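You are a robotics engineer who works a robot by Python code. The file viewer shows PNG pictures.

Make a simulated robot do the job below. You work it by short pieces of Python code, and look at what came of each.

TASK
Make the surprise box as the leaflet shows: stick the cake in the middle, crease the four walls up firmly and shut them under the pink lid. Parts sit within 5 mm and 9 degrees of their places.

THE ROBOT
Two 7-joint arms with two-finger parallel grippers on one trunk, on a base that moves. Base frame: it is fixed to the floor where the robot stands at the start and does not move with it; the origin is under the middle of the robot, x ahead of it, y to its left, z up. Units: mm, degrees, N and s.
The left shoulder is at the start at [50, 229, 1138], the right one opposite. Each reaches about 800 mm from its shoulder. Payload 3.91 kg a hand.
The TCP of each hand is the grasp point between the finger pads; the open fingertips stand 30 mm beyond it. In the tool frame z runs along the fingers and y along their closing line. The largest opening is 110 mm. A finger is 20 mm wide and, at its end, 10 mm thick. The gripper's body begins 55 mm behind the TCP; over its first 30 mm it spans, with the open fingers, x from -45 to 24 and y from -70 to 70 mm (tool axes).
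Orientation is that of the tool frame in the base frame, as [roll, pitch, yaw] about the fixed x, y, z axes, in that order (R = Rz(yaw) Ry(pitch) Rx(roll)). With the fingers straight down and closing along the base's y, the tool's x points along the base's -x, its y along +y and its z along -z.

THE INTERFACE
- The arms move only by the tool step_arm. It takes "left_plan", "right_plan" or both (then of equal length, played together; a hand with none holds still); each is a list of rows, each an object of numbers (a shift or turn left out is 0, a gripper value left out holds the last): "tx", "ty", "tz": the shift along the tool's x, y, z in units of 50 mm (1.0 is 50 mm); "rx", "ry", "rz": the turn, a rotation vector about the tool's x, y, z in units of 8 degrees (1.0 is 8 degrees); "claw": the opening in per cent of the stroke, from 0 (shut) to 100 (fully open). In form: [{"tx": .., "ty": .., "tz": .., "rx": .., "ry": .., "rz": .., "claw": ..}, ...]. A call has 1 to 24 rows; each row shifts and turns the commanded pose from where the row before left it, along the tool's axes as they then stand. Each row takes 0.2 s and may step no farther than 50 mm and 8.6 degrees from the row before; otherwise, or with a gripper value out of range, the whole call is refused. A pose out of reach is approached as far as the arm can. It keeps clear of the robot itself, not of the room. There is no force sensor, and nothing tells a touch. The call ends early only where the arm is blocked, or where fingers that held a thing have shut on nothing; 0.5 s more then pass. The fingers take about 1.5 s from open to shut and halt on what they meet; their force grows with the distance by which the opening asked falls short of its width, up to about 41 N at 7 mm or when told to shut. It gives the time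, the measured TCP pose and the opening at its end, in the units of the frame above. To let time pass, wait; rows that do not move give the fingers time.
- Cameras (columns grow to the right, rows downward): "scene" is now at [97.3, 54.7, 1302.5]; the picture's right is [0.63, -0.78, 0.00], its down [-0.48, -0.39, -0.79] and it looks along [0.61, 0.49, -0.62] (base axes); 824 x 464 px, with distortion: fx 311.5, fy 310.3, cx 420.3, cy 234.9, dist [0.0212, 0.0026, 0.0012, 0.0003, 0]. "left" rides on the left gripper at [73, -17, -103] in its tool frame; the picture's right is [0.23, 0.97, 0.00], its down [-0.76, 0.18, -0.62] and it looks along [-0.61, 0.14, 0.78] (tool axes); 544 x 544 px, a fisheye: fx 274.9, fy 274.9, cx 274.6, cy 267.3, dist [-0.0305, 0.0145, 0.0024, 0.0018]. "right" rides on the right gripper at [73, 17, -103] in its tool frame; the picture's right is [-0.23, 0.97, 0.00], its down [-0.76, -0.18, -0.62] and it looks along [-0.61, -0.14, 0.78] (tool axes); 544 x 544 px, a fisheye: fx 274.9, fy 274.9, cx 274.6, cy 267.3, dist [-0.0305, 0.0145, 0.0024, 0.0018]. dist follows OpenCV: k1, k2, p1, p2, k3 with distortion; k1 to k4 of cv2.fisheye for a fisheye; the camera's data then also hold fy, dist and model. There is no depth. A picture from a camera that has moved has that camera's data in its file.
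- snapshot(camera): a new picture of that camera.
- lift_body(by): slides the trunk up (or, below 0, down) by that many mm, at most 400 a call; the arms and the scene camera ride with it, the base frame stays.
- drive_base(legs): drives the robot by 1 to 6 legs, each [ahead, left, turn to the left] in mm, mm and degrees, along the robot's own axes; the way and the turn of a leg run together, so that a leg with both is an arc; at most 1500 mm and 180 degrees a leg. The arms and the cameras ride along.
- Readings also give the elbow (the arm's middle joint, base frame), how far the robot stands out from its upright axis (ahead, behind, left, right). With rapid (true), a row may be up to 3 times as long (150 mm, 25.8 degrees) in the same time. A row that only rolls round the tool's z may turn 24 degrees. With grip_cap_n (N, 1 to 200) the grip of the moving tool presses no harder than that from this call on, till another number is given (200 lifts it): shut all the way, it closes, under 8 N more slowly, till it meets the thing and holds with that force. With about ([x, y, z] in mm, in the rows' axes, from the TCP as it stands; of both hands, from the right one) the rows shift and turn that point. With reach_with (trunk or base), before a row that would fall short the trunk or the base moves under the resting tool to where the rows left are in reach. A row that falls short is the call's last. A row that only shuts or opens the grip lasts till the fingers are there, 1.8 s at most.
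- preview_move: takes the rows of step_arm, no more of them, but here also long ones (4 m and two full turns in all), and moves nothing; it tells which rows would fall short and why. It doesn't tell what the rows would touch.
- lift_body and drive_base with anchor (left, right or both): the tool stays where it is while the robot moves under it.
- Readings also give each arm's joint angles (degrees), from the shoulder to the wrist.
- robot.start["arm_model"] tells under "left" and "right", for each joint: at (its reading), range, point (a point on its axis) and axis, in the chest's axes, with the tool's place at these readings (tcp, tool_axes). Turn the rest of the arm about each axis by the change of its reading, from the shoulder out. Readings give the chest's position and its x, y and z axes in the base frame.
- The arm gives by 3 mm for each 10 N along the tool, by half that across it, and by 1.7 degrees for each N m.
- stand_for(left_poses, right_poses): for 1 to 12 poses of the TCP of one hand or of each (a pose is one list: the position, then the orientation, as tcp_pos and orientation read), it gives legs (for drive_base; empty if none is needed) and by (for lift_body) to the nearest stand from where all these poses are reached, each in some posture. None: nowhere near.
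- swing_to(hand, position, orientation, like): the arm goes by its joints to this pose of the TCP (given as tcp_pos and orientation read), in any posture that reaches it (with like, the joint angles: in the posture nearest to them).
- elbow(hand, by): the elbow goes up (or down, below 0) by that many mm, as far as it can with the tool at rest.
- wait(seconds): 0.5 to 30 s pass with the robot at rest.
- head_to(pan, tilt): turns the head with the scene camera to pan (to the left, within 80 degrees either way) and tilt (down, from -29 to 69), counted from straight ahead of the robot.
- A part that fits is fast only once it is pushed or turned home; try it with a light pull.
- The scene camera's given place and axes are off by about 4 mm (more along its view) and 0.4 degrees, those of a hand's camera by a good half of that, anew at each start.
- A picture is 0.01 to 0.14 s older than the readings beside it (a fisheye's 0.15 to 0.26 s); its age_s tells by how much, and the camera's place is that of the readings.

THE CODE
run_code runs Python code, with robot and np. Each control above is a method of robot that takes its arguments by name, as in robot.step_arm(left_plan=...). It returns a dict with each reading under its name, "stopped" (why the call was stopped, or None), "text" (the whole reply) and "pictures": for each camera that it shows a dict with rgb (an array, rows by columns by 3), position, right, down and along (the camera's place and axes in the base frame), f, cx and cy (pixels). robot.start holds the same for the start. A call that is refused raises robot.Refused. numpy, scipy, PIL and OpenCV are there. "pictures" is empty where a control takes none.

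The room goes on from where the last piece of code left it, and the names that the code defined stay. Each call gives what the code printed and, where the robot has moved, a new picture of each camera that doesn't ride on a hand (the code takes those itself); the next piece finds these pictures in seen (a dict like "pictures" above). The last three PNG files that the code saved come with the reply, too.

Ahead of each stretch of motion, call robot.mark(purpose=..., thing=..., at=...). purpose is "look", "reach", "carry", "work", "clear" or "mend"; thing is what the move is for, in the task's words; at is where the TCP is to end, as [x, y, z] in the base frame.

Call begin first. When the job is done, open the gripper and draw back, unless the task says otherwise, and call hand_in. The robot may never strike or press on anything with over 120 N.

Request:
begin()

```text
The code runs in /workdir/runs/start0.
time: 0.0
left_tcp_pos: [309.6, 445.8, 1093.8]
left_orientation: [179.9, 0.0, 180.0]
left_finger_gap: 109.9
left_joint angles: [25.8, 110.8, -11.3, 113.5, 113.6, -96.4, 18.1]
left_elbow: [21.5, 520.8, 1240.6]
right_tcp_pos: [348.0, 51.7, 1163.2]
right_orientation: [-180.0, 0.0, -179.9]
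right_finger_gap: 110.1
right_joint angles: [114.0, 4.9, -76.5, 89.1, -65.5, 104.7, -89.7]
right_elbow: [331.6, -234.6, 1268.4]
trunk travel left (down, up): [-358.0, 145.0]
robot x, y, heading: [0.2, 1.1, -0.1]
stands out: [404.0, 295.0, 587.0, 295.0]
chest position: [0.7, 0.8, 1137.5]
chest axes: [[1.0, 0.0, 0.0], [0.0, 1.0, 0.0], [0.0, 0.0, 1.0]]
head pan, tilt: [38.8, 38.1]
at 0 s; pictures: scene
```

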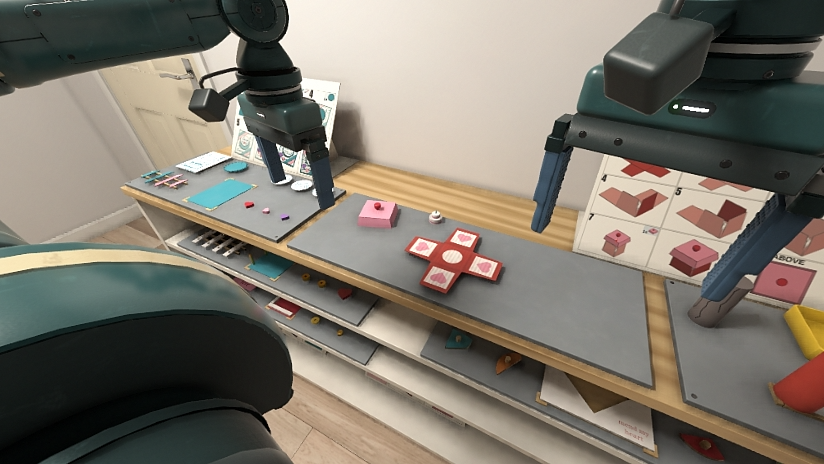

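```python
from PIL import Image
import cv2, json
print(robot.start.keys())
print(robot.start['arm_model'])
P={}
for c in ['scene','left','right']:
    r=robot.snapshot(camera=c)
    p=r['pictures'][c]; P[c]=p
    print(c,{k:v for k,v in p.items() if k!='rgb'})
    im=Image.fromarray(p['rgb']); im=im.resize((im.width*2,im.height*2),Image.LANCZOS); im.save(f'{c}0.png')
print(r['text'])
```

```text
dict_keys(['stopped', 'text', 'time', 'left_tcp_pos', 'left_orientation', 'left_finger_gap', 'left_joint angles', 'left_elbow', 'right_tcp_pos', 'right_orientation', 'right_finger_gap', 'right_joint angles', 'right_elbow', 'trunk travel left (down, up)', 'robot x, y, heading', 'stands out', 'chest position', 'chest axes', 'head pan, tilt', 'pictures', 'arm_model'])
{'left': {'at': [25.76, 110.78, -11.33, 113.49, 113.57, -96.37, 18.1], 'range': [[-66.0, 170.0], [-23.0, 147.0], [-147.0, 147.0], [2.0, 144.0], [-164.0, 164.0], [-115.0, 115.0], [-172.0, 172.0]], 'point': [[50.0, 164.6, 0.0], [50.0, 229.0, 0.0], [35.7, 316.0, 29.7], [21.5, 520.2, 104.3], [117.0, 508.3, 122.9], [309.7, 445.3, 145.7], [309.7, 445.3, 90.7]], 'axis': [[0.0, -1.0, 0.0], [0.9007, 0.0, 0.4345], [0.1541, -0.935, -0.3195], [0.2214, 0.3478, -0.9111], [-0.9446, 0.3087, -0.1116], [-0.3107, -0.9505, 0.0006], [-0.0005, 0.0008, 1.0]], 'slides': [False, False, False, False, False, False, False], 'tcp': [309.8, 445.2, -44.3], 'tool_axes': [[-1.0, 0.0, -0.0005], [0.0, 1.0, -0.0008], [0.0005, -0.0008, -1.0]]}, 'right': {'at': [113.97, 4.86, -76.48, 89.08, -65.52, 104.68, -89.68], 'range': [[-66.0, 170.0], [-23.0, 147.0], [-147.0, 147.0], [2.0, 144.0], [-164.0, 164.0], [-115.0, 115.0], [-172.0, 172.0]], 'point': [[50.0, -164.6, 0.0], [50.0, -229.0, 0.0], [134.7, -236.9, 37.6], [331.9, -235.9, 130.4], [349.6, -145.0, 162.8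], [348.6, 52.3, 214.5], [348.5, 52.3, 159.5]], 'axis': [[0.0, -1.0, 0.0], [0.4062, 0.0, -0.9138], [0.9105, -0.0847, 0.4048], [-0.4131, -0.2329, 0.8804], [-0.005, 0.9673, 0.2535], [-1.0, -0.0053, 0.0002], [-0.0002, 0.0, -1.0]], 'slides': [False, False, False, False, False, False, False], 'tcp': [348.5, 52.3, 24.5], 'tool_axes': [[-1.0, 0.0003, 0.0002], [0.0003, 1.0, 0.0], [-0.0002, 0.0, -1.0]]}}
scene {'position': array([  97.3,   54.7, 1302.5]), 'right': array([ 0.6265, -0.7794,  0.    ]), 'down': array([-0.4805, -0.3862, -0.7874]), 'along': array([ 0.6137,  0.4933, -0.6165]), 'f': 311.5, 'cx': 420.3, 'cy': 234.9, 'fy': 310.3, 'dist': array([0.0212, 0.0026, 0.0012, 0.0003, 0.    ]), 'model': 'radial', 'age_s': 0.045}
left {'position': array([ 237.4,  429.4, 1196.7]), 'right': array([-2.295e-01,  9.733e-01, -3.000e-04]), 'down': array([0.7606, 0.1795, 0.6239]), 'along': array([ 0.6073,  0.143 , -0.7815]), 'f': 274.9, 'cx': 274.6, 'cy': 267.3, 'fy': 274.9, 'dist': array([-0.0305,  0.0145,  0.0024,  0.0018]), 'model': 'fisheye', 'age_s': 0.182}
right {'position': array([ 274.9,   68.7, 1265.1]), 'right': array([ 2.264e-01,  9.741e-01, -3.000e-04]), 'down': array([ 0.7621, -0.1769,  0.6229]), 'along': array([ 0.6066, -0.1413, -0.7824]), 'f': 274.9, 'cx': 274.6, 'cy': 267.3, 'fy': 274.9, 'dist': array([-0.0305,  0.0145,  0.0024,  0.0018]), 'model': 'fisheye', 'age_s': 0.245}
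taken
at 0 s; pictures: scene0.png, left0.png, right0.png
```

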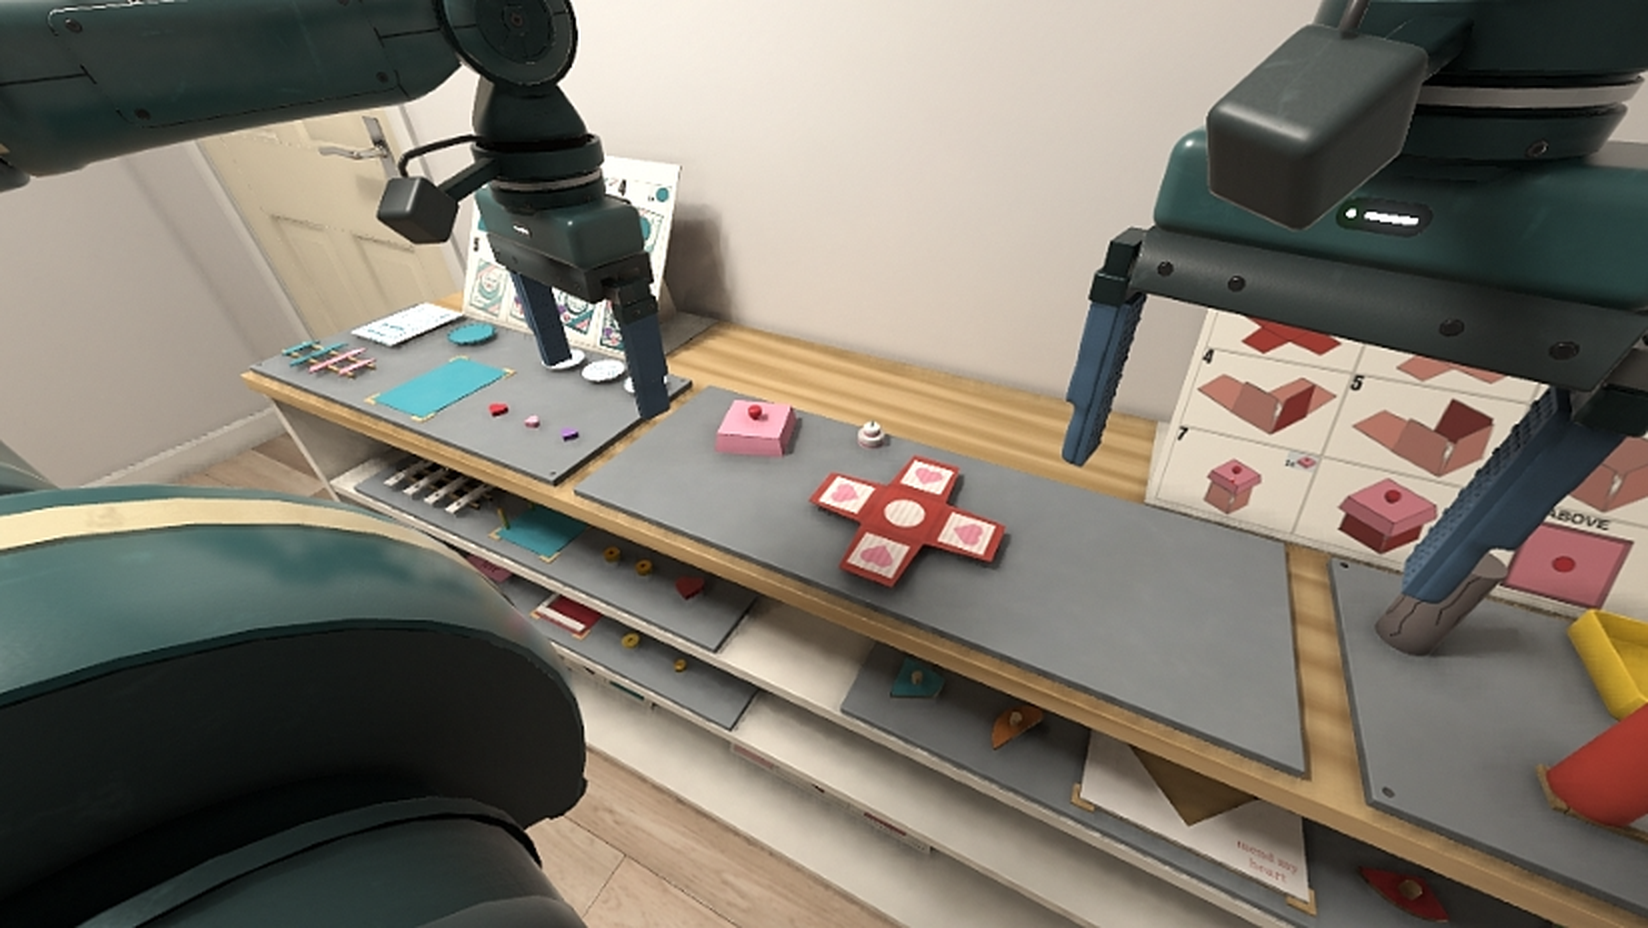

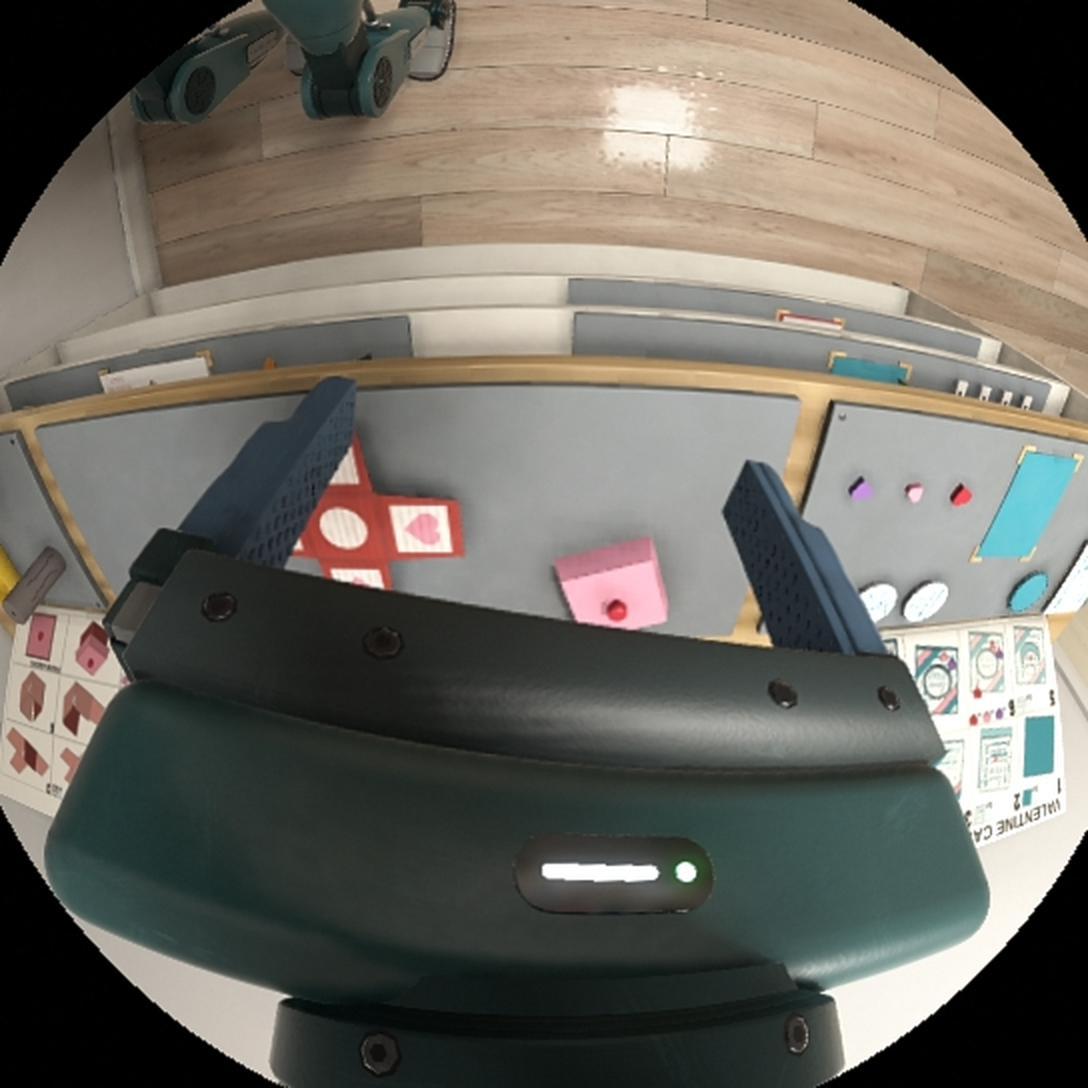

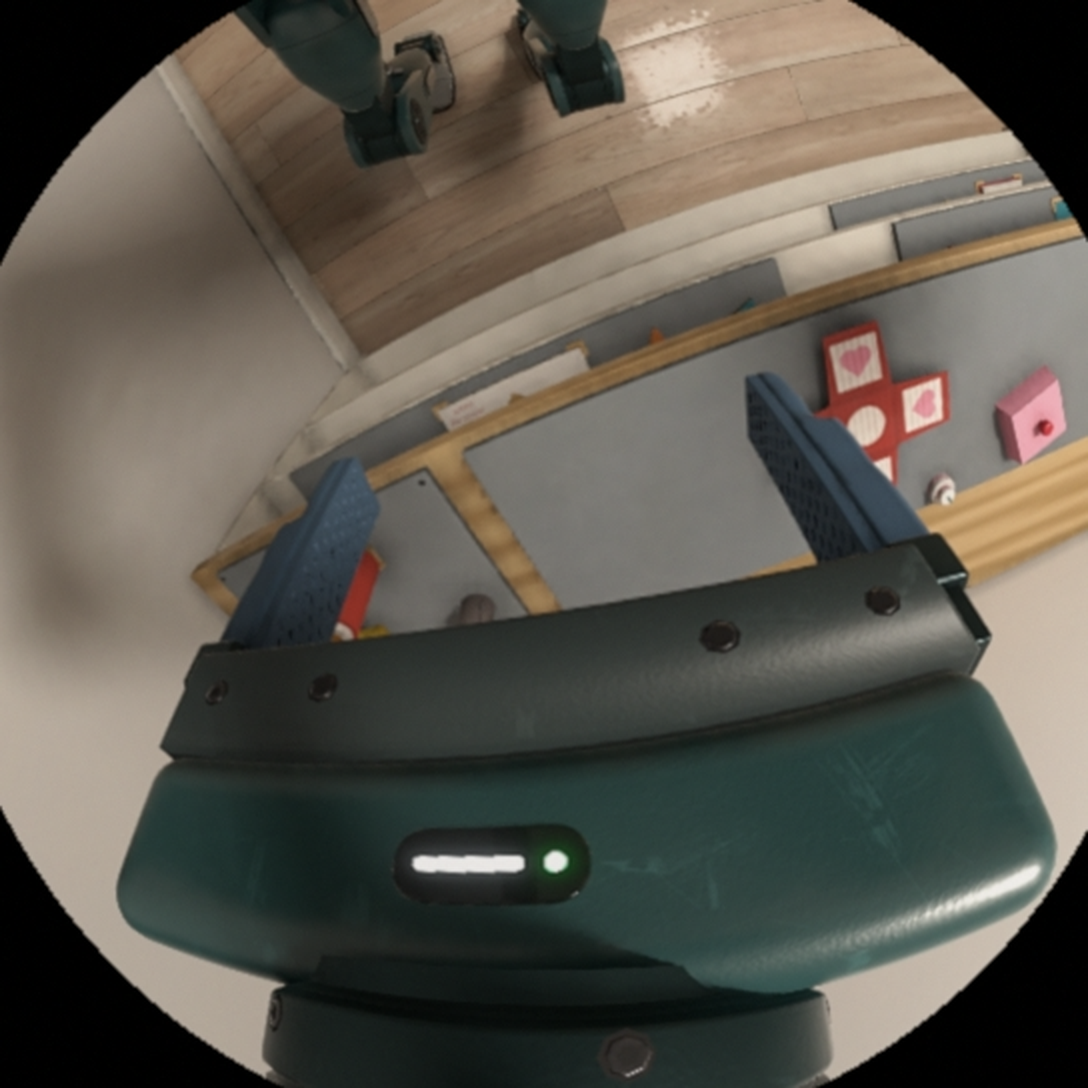

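```python
from scipy.spatial.transform import Rotation as Rot
def KD(p):
    return np.array([[p['f'],0,p['cx']],[0,p.get('fy',p['f']),p['cy']],[0,0,1.]]), np.array(p['dist'],float)
def camR(p): return np.array([p['right'],p['down'],p['along']]).T
def ray(p,u,v):
    K,D=KD(p); pt=np.array([[[u,v]]],float)
    if p['model']=='fisheye': n=cv2.fisheye.undistortPoints(pt,K,D)[0,0]
    else: n=cv2.undistortPoints(pt,K,D)[0,0]
    d=camR(p)@np.array([n[0],n[1],1]); return np.array(p['position'],float), d/np.linalg.norm(d)
def proj(p,X):
    X=np.atleast_2d(np.array(X,float)); K,D=KD(p)
    Xc=(X-p['position'])@camR(p)
    if p['model']=='fisheye':
        r=np.hypot(Xc[:,0],Xc[:,1]); th=np.arctan2(r,Xc[:,2])
        td=th*(1+D[0]*th**2+D[1]*th**4+D[2]*th**6+D[3]*th**8); s=td/np.maximum(r,1e-9)
        return np.c_[K[0,0]*Xc[:,0]*s+K[0,2],K[1,1]*Xc[:,1]*s+K[1,2]]
    x=Xc[:,0]/Xc[:,2]; y=Xc[:,1]/Xc[:,2]; r2=x*x+y*y
    rad=1+D[0]*r2+D[1]*r2**2+D[4]*r2**3
    xd=x*rad+2*D[2]*x*y+D[3]*(r2+2*x*x); yd=y*rad+D[2]*(r2+2*y*y)+2*D[3]*x*y
    return np.c_[K[0,0]*xd+K[0,2],K[1,1]*yd+K[1,2]]
def onz(p,u,v,z):
    o,d=ray(p,u,v); return o+d*(z-o[2])/d[2]
def tri(*obs):
    A=np.zeros((3,3)); b=np.zeros(3); rs=[]
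    for p,u,v in obs:
        o,d=ray(p,u,v); M=np.eye(3)-np.outer(d,d); A+=M; b+=M@o; rs.append((o,M))
    X=np.linalg.solve(A,b); return X.round(1),[round(float(np.linalg.norm(M@(X-o))),1) for o,M in rs]
def crop(p,x0,y0,x1,y1,s,name,grid=10):
    im=cv2.resize(p['rgb'][y0:y1,x0:x1],None,fx=s,fy=s,interpolation=cv2.INTER_CUBIC).copy()
    if grid:
        for x in range((x0+grid-1)//grid*grid,x1,grid):
            X=int((x-x0+.5)*s); cv2.line(im,(X,0),(X,8),(255,255,0),1); 
            if x%(2*grid)==0: cv2.putText(im,str(x),(X-12,20),0,0.4,(255,255,0),1)
        for y in range((y0+grid-1)//grid*grid,y1,grid):
            Y=int((y-y0+.5)*s); cv2.line(im,(0,Y),(8,Y),(255,255,0),1); 
            if y%(2*grid)==0: cv2.putText(im,str(y),(10,Y+4),0,0.4,(255,255,0),1)
    Image.fromarray(im).save(name)
crop(P['scene'],345,185,515,305,8,'a.png')
crop(P['left'],135,200,345,325,7,'b.png')
crop(P['right'],395,150,544,265,8,'c.png')
print(tri((P['scene'],452,256.5),(P['left'],171.5,263.5),(P['right'],433,212.5)))
print(tri((P['scene'],377,205.5),(P['left'],308,304.5),(P['right'],522.5,214)))
```

```text
(array([541.3, 320.4, 842.6]), [2.0, 2.9, 1.0])
(array([559.1, 565.8, 867.6]), [2.7, 1.2, 1.6])
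at 0 s; pictures: a.png, b.png, c.png
```

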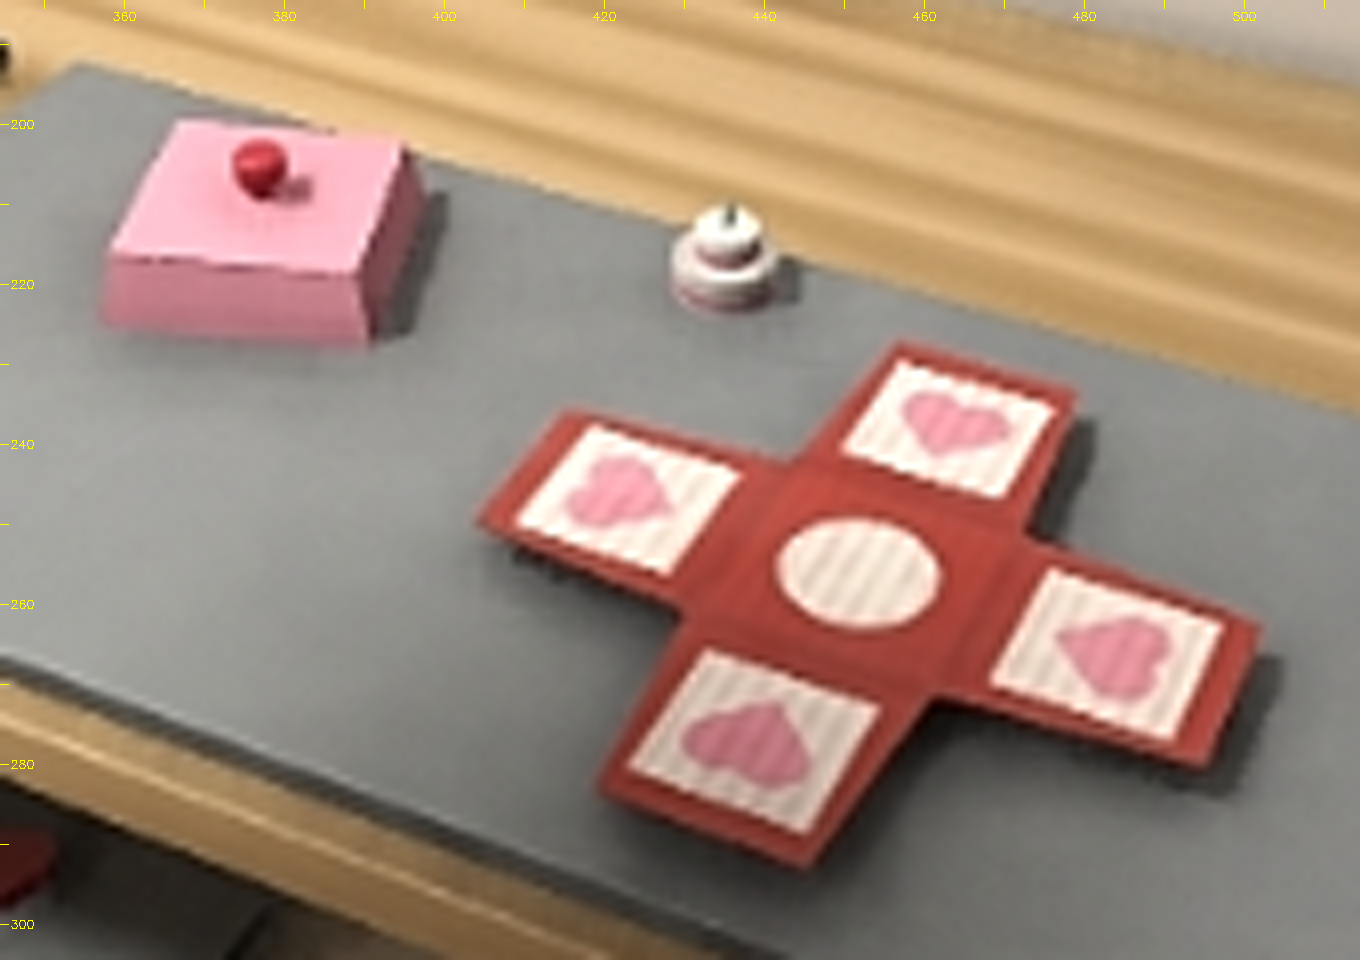

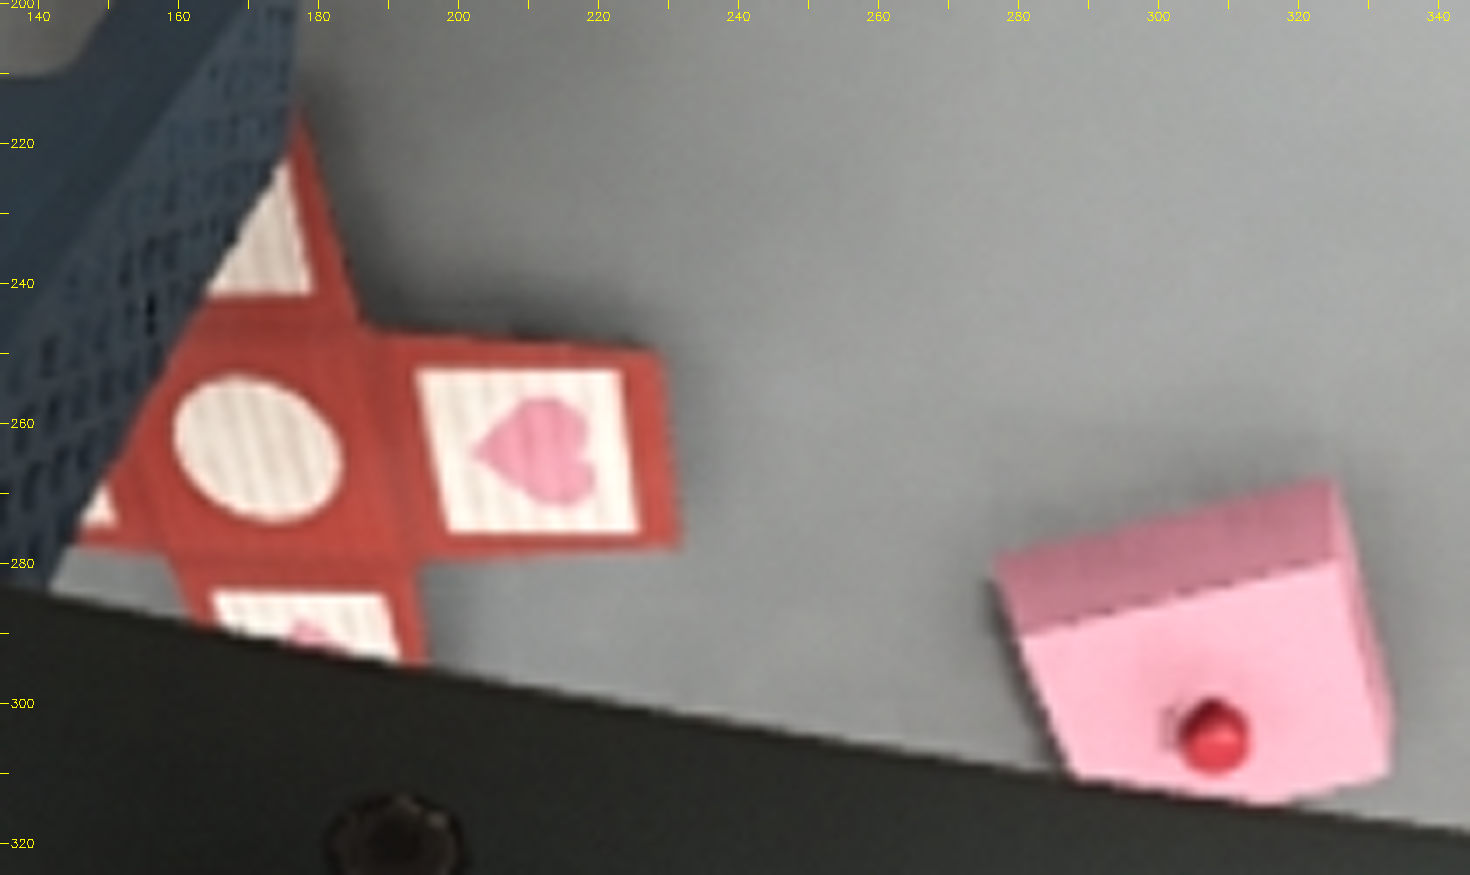

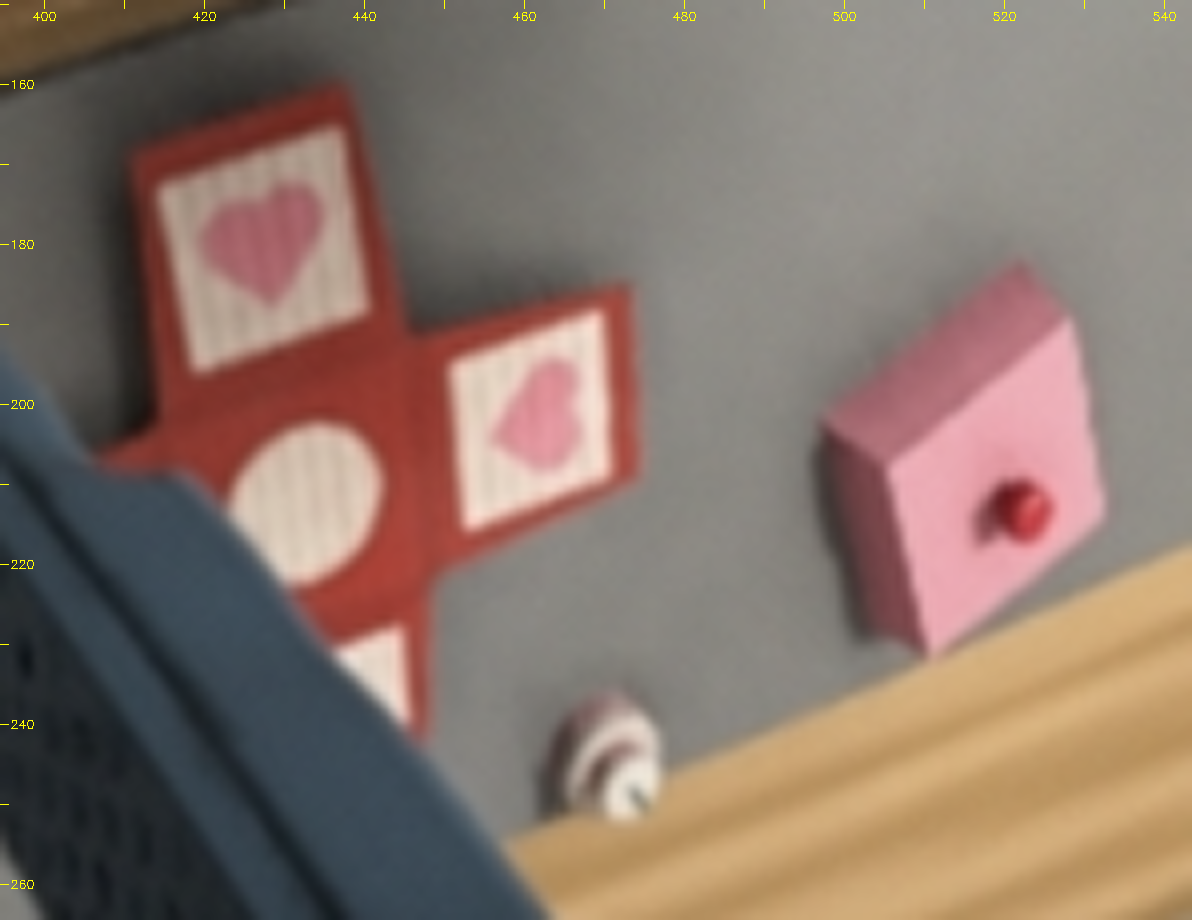

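```python
S,L,R=P['scene'],P['left'],P['right']
def s(x,y): return (S,345+x/8-.5,185+y/8-.5)
def l(x,y): return (L,135+x/7-.5,200+y/7-.5)
def r_(x,y): return (R,395+x/8-.5,150+y/8-.5)
pts={
'centre':[s(858,573),l(258,447),r_(306,504)],
'near-left inner':[s(683,613),l(365,328),r_(410,335)],
'far-left inner':[s(793,463),l(418,567),r_(438,575)],
'left flap near':[s(474,522),l(660,351),r_(632,283)],
'left flap far':[s(567,408),l(683,549),r_(642,480)],
'near flap left':[s(596,790),r_(346,80)],
'near flap right':[s(808,869),r_(130,156)],
'lid top nl':[s(112,255),l(1341,557),r_(1073,317)],
'lid top nr':[s(357,271),l(1020,637),r_(890,469)],
'lid top fl':[s(177,121),l(1388,773),r_(1106,515)],
'lid top fr':[s(405,143),r_(930,659)],
'lid bot nl':[s(101,324),l(1335,478),r_(1023,260)],
'lid bot nr':[s(371,346),l(993,557),r_(822,419)],
'candle':[s(730,222),r_(632,790)],
'mat nl':[(S,287.5,246),(L,400,198)],
'mat nr':[(S,653,388),(L,17,213.5),(R,232,225)],
}
for k,v in pts.items(): print(k,tri(*v))
crop(S,565,140,824,320,5,'a.png')
im=np.rot90(L['rgb'][295:415,0:80],2); Image.fromarray(cv2.resize(im,None,fx=8,fy=8,interpolation=cv2.INTER_CUBIC)).save('b.png')
```

```text
centre (array([540.9, 320.3, 843.1]), [1.9, 2.7, 1.5])
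near-left inner (array([498. , 347.1, 844. ]), [2.8, 3.2, 1.6])
far-left inner (array([568.1, 362.7, 844.1]), [1.8, 3.7, 1.9])
left flap near (array([490.1, 415.7, 844.3]), [2.2, 2.5, 1.2])
left flap far (array([547. , 428.7, 844.3]), [2.4, 2.7, 1.2])
near flap left (array([434.5, 328.6, 837.4]), [0.7, 0.7])
near flap right (array([449.2, 273.3, 834. ]), [0.8, 0.8])
lid top nl (array([505.3, 580.9, 856. ]), [1.5, 1.2, 0.3])
lid top nr (array([545.4, 512.3, 857.7]), [1.8, 1.6, 1.0])
lid top fl (array([570.8, 618.7, 859.1]), [2.2, 1.7, 1.2])
lid top fr (array([624.5, 567.4, 843.3]), [0.4, 0.4])
lid bot nl (array([498.5, 580.9, 833.1]), [2.6, 2.1, 0.9])
lid bot nr (array([542.3, 505. , 833.6]), [1.9, 1.8, 1.3])
candle (array([643.9, 441.9, 851.9]), [1.5, 1.5])
mat nl (array([345.3, 659.8, 821.3]), [1.2, 1.2])
mat nr (array([505.2, -69.6, 822.3]), [4.0, 5.1, 4.3])
at 0 s; pictures: a.png, b.png
```

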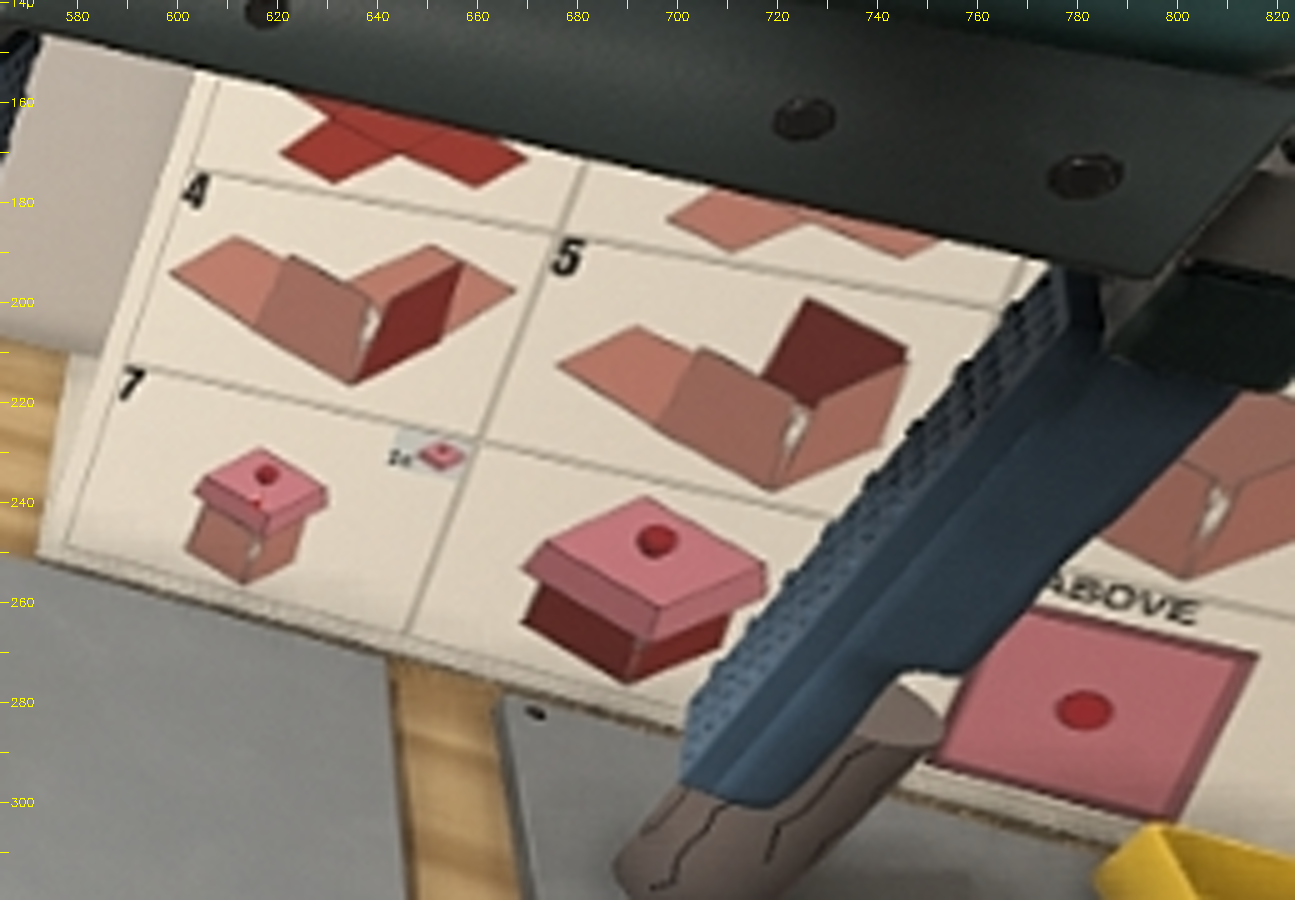

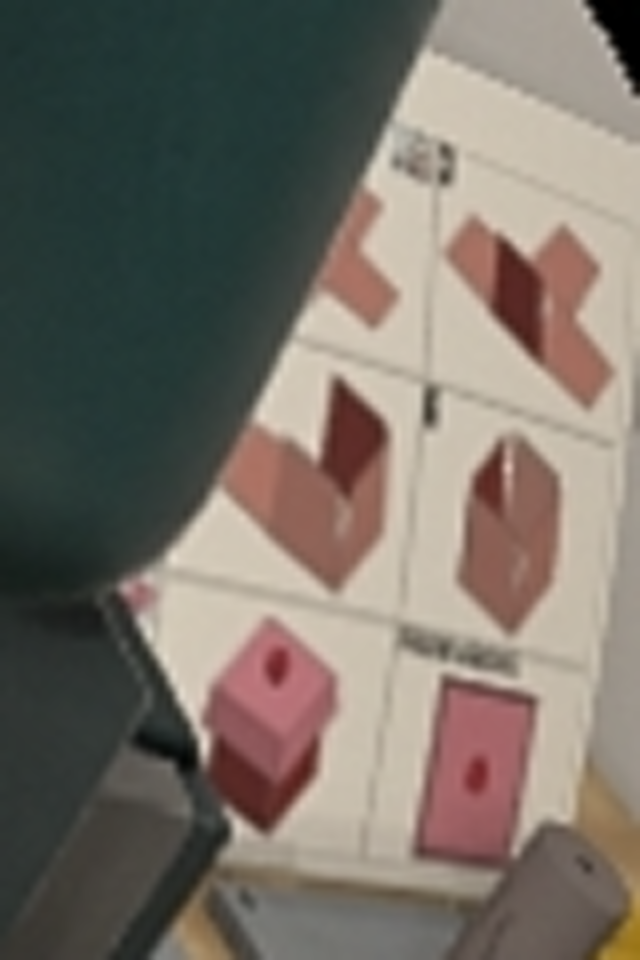

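```python
from scipy.optimize import least_squares
def Rz(a): return Rot.from_euler('z',a,degrees=True).as_matrix()
def Rx(a): return Rot.from_euler('x',a,degrees=True).as_matrix()
def Ry(a): return Rot.from_euler('y',a,degrees=True).as_matrix()
def rpy2R(o): return Rot.from_euler('xyz',o,degrees=True).as_matrix()
def R2rpy(R): return Rot.from_matrix(R).as_euler('xyz',degrees=True)
DOWN=np.diag([-1.,1,-1])
AM=robot.start['arm_model']
def fk(hand,q):
    m=AM[hand]; Rr=np.eye(3); t=np.zeros(3); js=[]
    for i in range(7):
        a=np.array(m['axis'][i]); p=np.array(m['point'][i])
        js.append(Rr@p+t)
        Ri=Rot.from_rotvec(a/np.linalg.norm(a)*np.radians(q[i]-m['at'][i])).as_matrix()
        t=Rr@(p-Ri@p)+t; Rr=Rr@Ri
    return Rr@np.array(m['tcp'])+t, Rr@np.array(m['tool_axes']).T, js
def ik(hand,p,Rm,q0):
    rg=np.array(AM[hand]['range']); q0=np.clip(q0,rg[:,0]+1,rg[:,1]-1)
    def f(q):
        pp,RR,_=fk(hand,q)
        return np.r_[pp-p,Rot.from_matrix(RR@Rm.T).as_rotvec()*300,0.02*(q-q0)]
    s=least_squares(f,q0,bounds=(rg[:,0],rg[:,1])); return s.x,np.linalg.norm(s.fun[:6])
# chest frame for stand n=120,t=190
B=np.array([477,6,843-1137.5])
def tcp_for(tip,Rm,ytool): return tip-Rm@np.array([0,ytool,30])
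q=np.array(AM['left']['at'])
for name,p,Rm in [('cake',B+[127,97,15],DOWN),('place',B+[0,0,30],DOWN),
   ('back0',tcp_for(B+[85,25,-5],Rx(-55)@DOWN,55),Rx(-55)@DOWN),('back1',tcp_for(B+[20,0,45],Rx(-55)@DOWN,55),Rx(-55)@DOWN),
   ('left0',tcp_for(B+[0,95,-5],Rx(-55)@DOWN,55),Rx(-55)@DOWN),('left1',tcp_for(B+[0,10,45],Rx(-55)@DOWN,55),Rx(-55)@DOWN),
   ('lid',B+[71,237,45],Rz(18)@DOWN)]:
    q,e=ik('left',p,Rm,q); print(name,p.round(),q.round(),round(e,1),fk('left',q)[2][3].round())
q=np.array(AM['right']['at'])
for name,p,Rm in [('front0',tcp_for(B+[-85,-25,-5],Rx(55)@DOWN,-55),Rx(55)@DOWN),('front1',tcp_for(B+[-20,0,45],Rx(55)@DOWN,-55),Rx(55)@DOWN),
   ('right0',tcp_for(B+[0,-95,-5],Rx(55)@DOWN,-55),Rx(55)@DOWN),('right1',tcp_for(B+[0,-10,45],Rx(55)@DOWN,-55),Rx(55)@DOWN)]:
    q,e=ik('right',p,Rm,q); print(name,p.round(),q.round(),round(e,1),fk('right',q)[2][3].round())
print((Rx(-55)@DOWN).round(2))
# table edge
for u,v in [(200,222),(300,257),(500,337),(700,420)]:
    X=onz(S,u,v,825); print(X.round(), (Rz(-12.5)@X).round())
for u,v in [(200,184),(300,184),(400,189)]:
    X=onz(L,u,v,825); print(X.round(), (Rz(-12.5)@X).round())
```

```text
cake [ 604.  103. -280.] [-66. 147.  47.  93. 110. -50.  47.] 135.5 [300. 385.  97.]
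place [ 477.    6. -264.] [-66. 147.  55. 111. 102. -53.  70.] 132.7 [300. 384.  99.]
back0 [ 562.   24. -237.] [-66. 147.  46.  96. 164. -27.  11.] 104.6 [300. 386.  96.]
back1 [ 497.   -1. -187.] [-66. 147.  50. 102. 164. -25.  14.] 53.1 [300. 385.  98.]
left0 [ 477.   94. -237.] [-66. 138.  42. 105. 164. -29.   3.] 55.4 [274. 427.  84.]
left1 [ 477.    9. -187.] [-66. 147.  50. 104. 164. -24.  14.] 40.2 [300. 385.  97.]
lid [ 548.  243. -250.] [-66. 147.  40.  84. 118. -57.  52.] 21.8 [300. 387.  95.]
front0 [ 392.  -12. -237.] [  61.   45.  -80.  113.  -82.   40. -129.] 0.0 [ 255. -435. -111.]
front1 [ 457.   13. -187.] [  68.   36.  -75.  100.  -75.   48. -131.] 0.0 [ 295. -395.  -94.]
right0 [ 477.  -82. -237.] [  59.   45.  -70.   94.  -65.   53. -152.] 0.0 [ 252. -437. -112.]
right1 [ 477.    3. -187.] [  68.   35.  -73.   95.  -72.   50. -135.] 0.0 [ 296. -392.  -96.]
[[-1.    0.    0.  ]
 [ 0.    0.57 -0.82]
 [ 0.   -0.82 -0.57]]
[257. 918. 825.] [450. 840. 825.]
[338. 599. 825.] [459. 512. 825.]
[434. 147. 825.] [455.  49. 825.]
[ 490. -128.  825.] [ 451. -231.  825.]
[399. 355. 825.] [467. 260. 825.]
[369. 498. 825.] [468. 406. 825.]
[331. 650. 825.] [464. 563. 825.]
at 0 s; pictures: none, as the robot has not moved
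```

```python
q=np.array([70,40,75,95,72,-90,120.])
for name,p,Rm in [('above cake',B+[110,97,100],DOWN),('cake',B+[127,97,15],DOWN),('place',B+[0,0,30],DOWN),
   ('back0',tcp_for(B+[85,25,-5],Rx(-55)@DOWN,55),Rx(-55)@DOWN),('back1',tcp_for(B+[20,0,45],Rx(-55)@DOWN,55),Rx(-55)@DOWN),
   ('left0',tcp_for(B+[0,95,-5],Rx(-55)@DOWN,55),Rx(-55)@DOWN),('left1',tcp_for(B+[0,10,45],Rx(-55)@DOWN,55),Rx(-55)@DOWN),
   ('lid',B+[71,237,45],Rz(18)@DOWN),('lid above',B+[0,0,140],DOWN)]:
    q,e=ik('left',p,Rm,q); print(name,p.round(),q.round(),round(e,1),fk('left',q)[2][3].round())
```

```text
above cake [ 587.  103. -194.] [  66.    3.  -35.   59.   37. -114.   31.] 0.0 [ 339.  235. -112.]
cake [ 604.  103. -280.] [  62.    1.  -38.   47.   34. -101.   26.] 0.0 [ 332.  224. -130.]
place [ 477.    6. -264.] [  50.    1.  -47.   82.   39. -115.   53.] 0.0 [ 298.  219. -187.]
back0 [ 562.   24. -237.] [ 44.   3. -14.  67.  66. -91.  23.] 0.0 [ 279.  240. -210.]
back1 [ 497.   -1. -187.] [ 37.   2. -16.  90.  65. -96.  39.] 0.0 [ 253.  235. -235.]
left0 [ 477.   94. -237.] [  28.   12.   -8.   94.   71. -100.   30.] 0.0 [ 210.  289. -260.]
left1 [ 477.    9. -187.] [ 34.   3. -15.  96.  65. -98.  41.] 0.0 [ 239.  240. -246.]
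lid [ 548.  243. -250.] [  51.   23.  -30.   77.   41. -114.   41.] 0.0 [ 286.  341. -169.]
lid above [ 477.    6. -154.] [  72.    7.  -59.   83.   67. -115.   66.] 0.0 [348. 250. -84.]
at 0 s; pictures: none, as the robot has not moved
```

```python
def show(r):
    for k in ['stopped','time','left_tcp_pos','left_orientation','left_finger_gap','left_joint angles','left_elbow','right_tcp_pos','right_orientation','right_finger_gap','right_joint angles','right_elbow','robot x, y, heading','chest position']:
        if k in r: print(k,r[k])
robot.mark(purpose='reach',thing='cake',at=[283,713,1094])
r=robot.drive_base(legs=[[99,201,12.6]]); print(r['text'])
r=robot.head_to(pan=-5,tilt=42); show(r); ST=r
```

```text
time: 2.2
left_tcp_pos: [283.6, 705.6, 1092.6]
left_orientation: [-179.8, 0.1, -167.4]
left_finger_gap: 109.9
left_joint angles: [25.8, 110.8, -11.4, 113.5, 113.6, -96.4, 18.1]
left_elbow: [-14.5, 715.3, 1240.8]
right_tcp_pos: [407.7, 332.0, 1161.3]
right_orientation: [-179.8, 0.1, -167.4]
right_finger_gap: 110.1
right_joint angles: [114.0, 4.8, -76.5, 89.0, -65.5, 104.7, -89.7]
right_elbow: [455.5, 45.7, 1268.6]
trunk travel left (down, up): [-358.0, 145.0]
robot x, y, heading: [76.2, 202.1, 12.7]
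stands out: [405.0, 295.0, 588.0, 295.0]
chest position: [78.4, 204.3, 1137.6]
chest axes: [[0.9758, 0.2186, -0.0004], [-0.2186, 0.9758, -0.0012], [0.0002, 0.0012, 1.0]]
head pan, tilt: [38.8, 38.1]
stopped None
time 3.7
left_tcp_pos [282.8, 705.3, 1093.6]
left_orientation [-180.0, 0.1, -167.4]
left_finger_gap 109.9
left_joint angles [25.8, 110.8, -11.3, 113.5, 113.6, -96.4, 18.1]
left_elbow [-14.5, 715.3, 1240.8]
right_tcp_pos [406.5, 330.5, 1162.3]
right_orientation [-179.9, 0.1, -167.4]
right_finger_gap 110.1
right_joint angles [114.0, 4.9, -76.5, 89.1, -65.5, 104.7, -89.7]
right_elbow [452.3, 45.2, 1269.0]
robot x, y, heading [77.9, 201.1, 12.4]
chest position [79.1, 203.4, 1138.1]
at 4 s; pictures: scene
```

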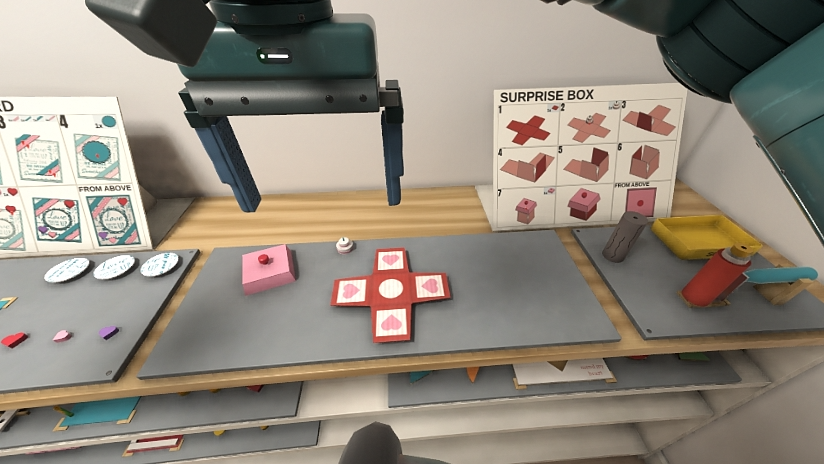

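```python
def snap(c,n=1):
    ps=[robot.snapshot(camera=c)['pictures'][c] for i in range(n)]
    p=dict(ps[-1]); p['rgb']=np.mean([x['rgb'].astype(float) for x in ps],0).round().astype(np.uint8); return p
S1=snap('scene',4); L1=snap('left',4); R1=snap('right',4)
crop(S1,485,80,695,235,7,'a.png',0)
crop(S1,230,225,465,355,6,'b.png')
Image.fromarray(np.hstack([L1['rgb'],R1['rgb']])).resize((1632,816),Image.LANCZOS).save('c.png')
print({k:v for k,v in S1.items() if k!='rgb'})
```

```text
{'position': array([ 190.7,  220.8, 1296.7]), 'right': array([ 0.1326, -0.9912,  0.    ]), 'down': array([-0.6625, -0.0886, -0.7438]), 'along': array([ 0.7372,  0.0987, -0.6684]), 'f': 311.5, 'cx': 420.3, 'cy': 234.9, 'fy': 310.3, 'dist': array([0.0212, 0.0026, 0.0012, 0.0003, 0.    ]), 'model': 'radial', 'age_s': 0.02}
at 4 s; pictures: a.png, b.png, c.png
```

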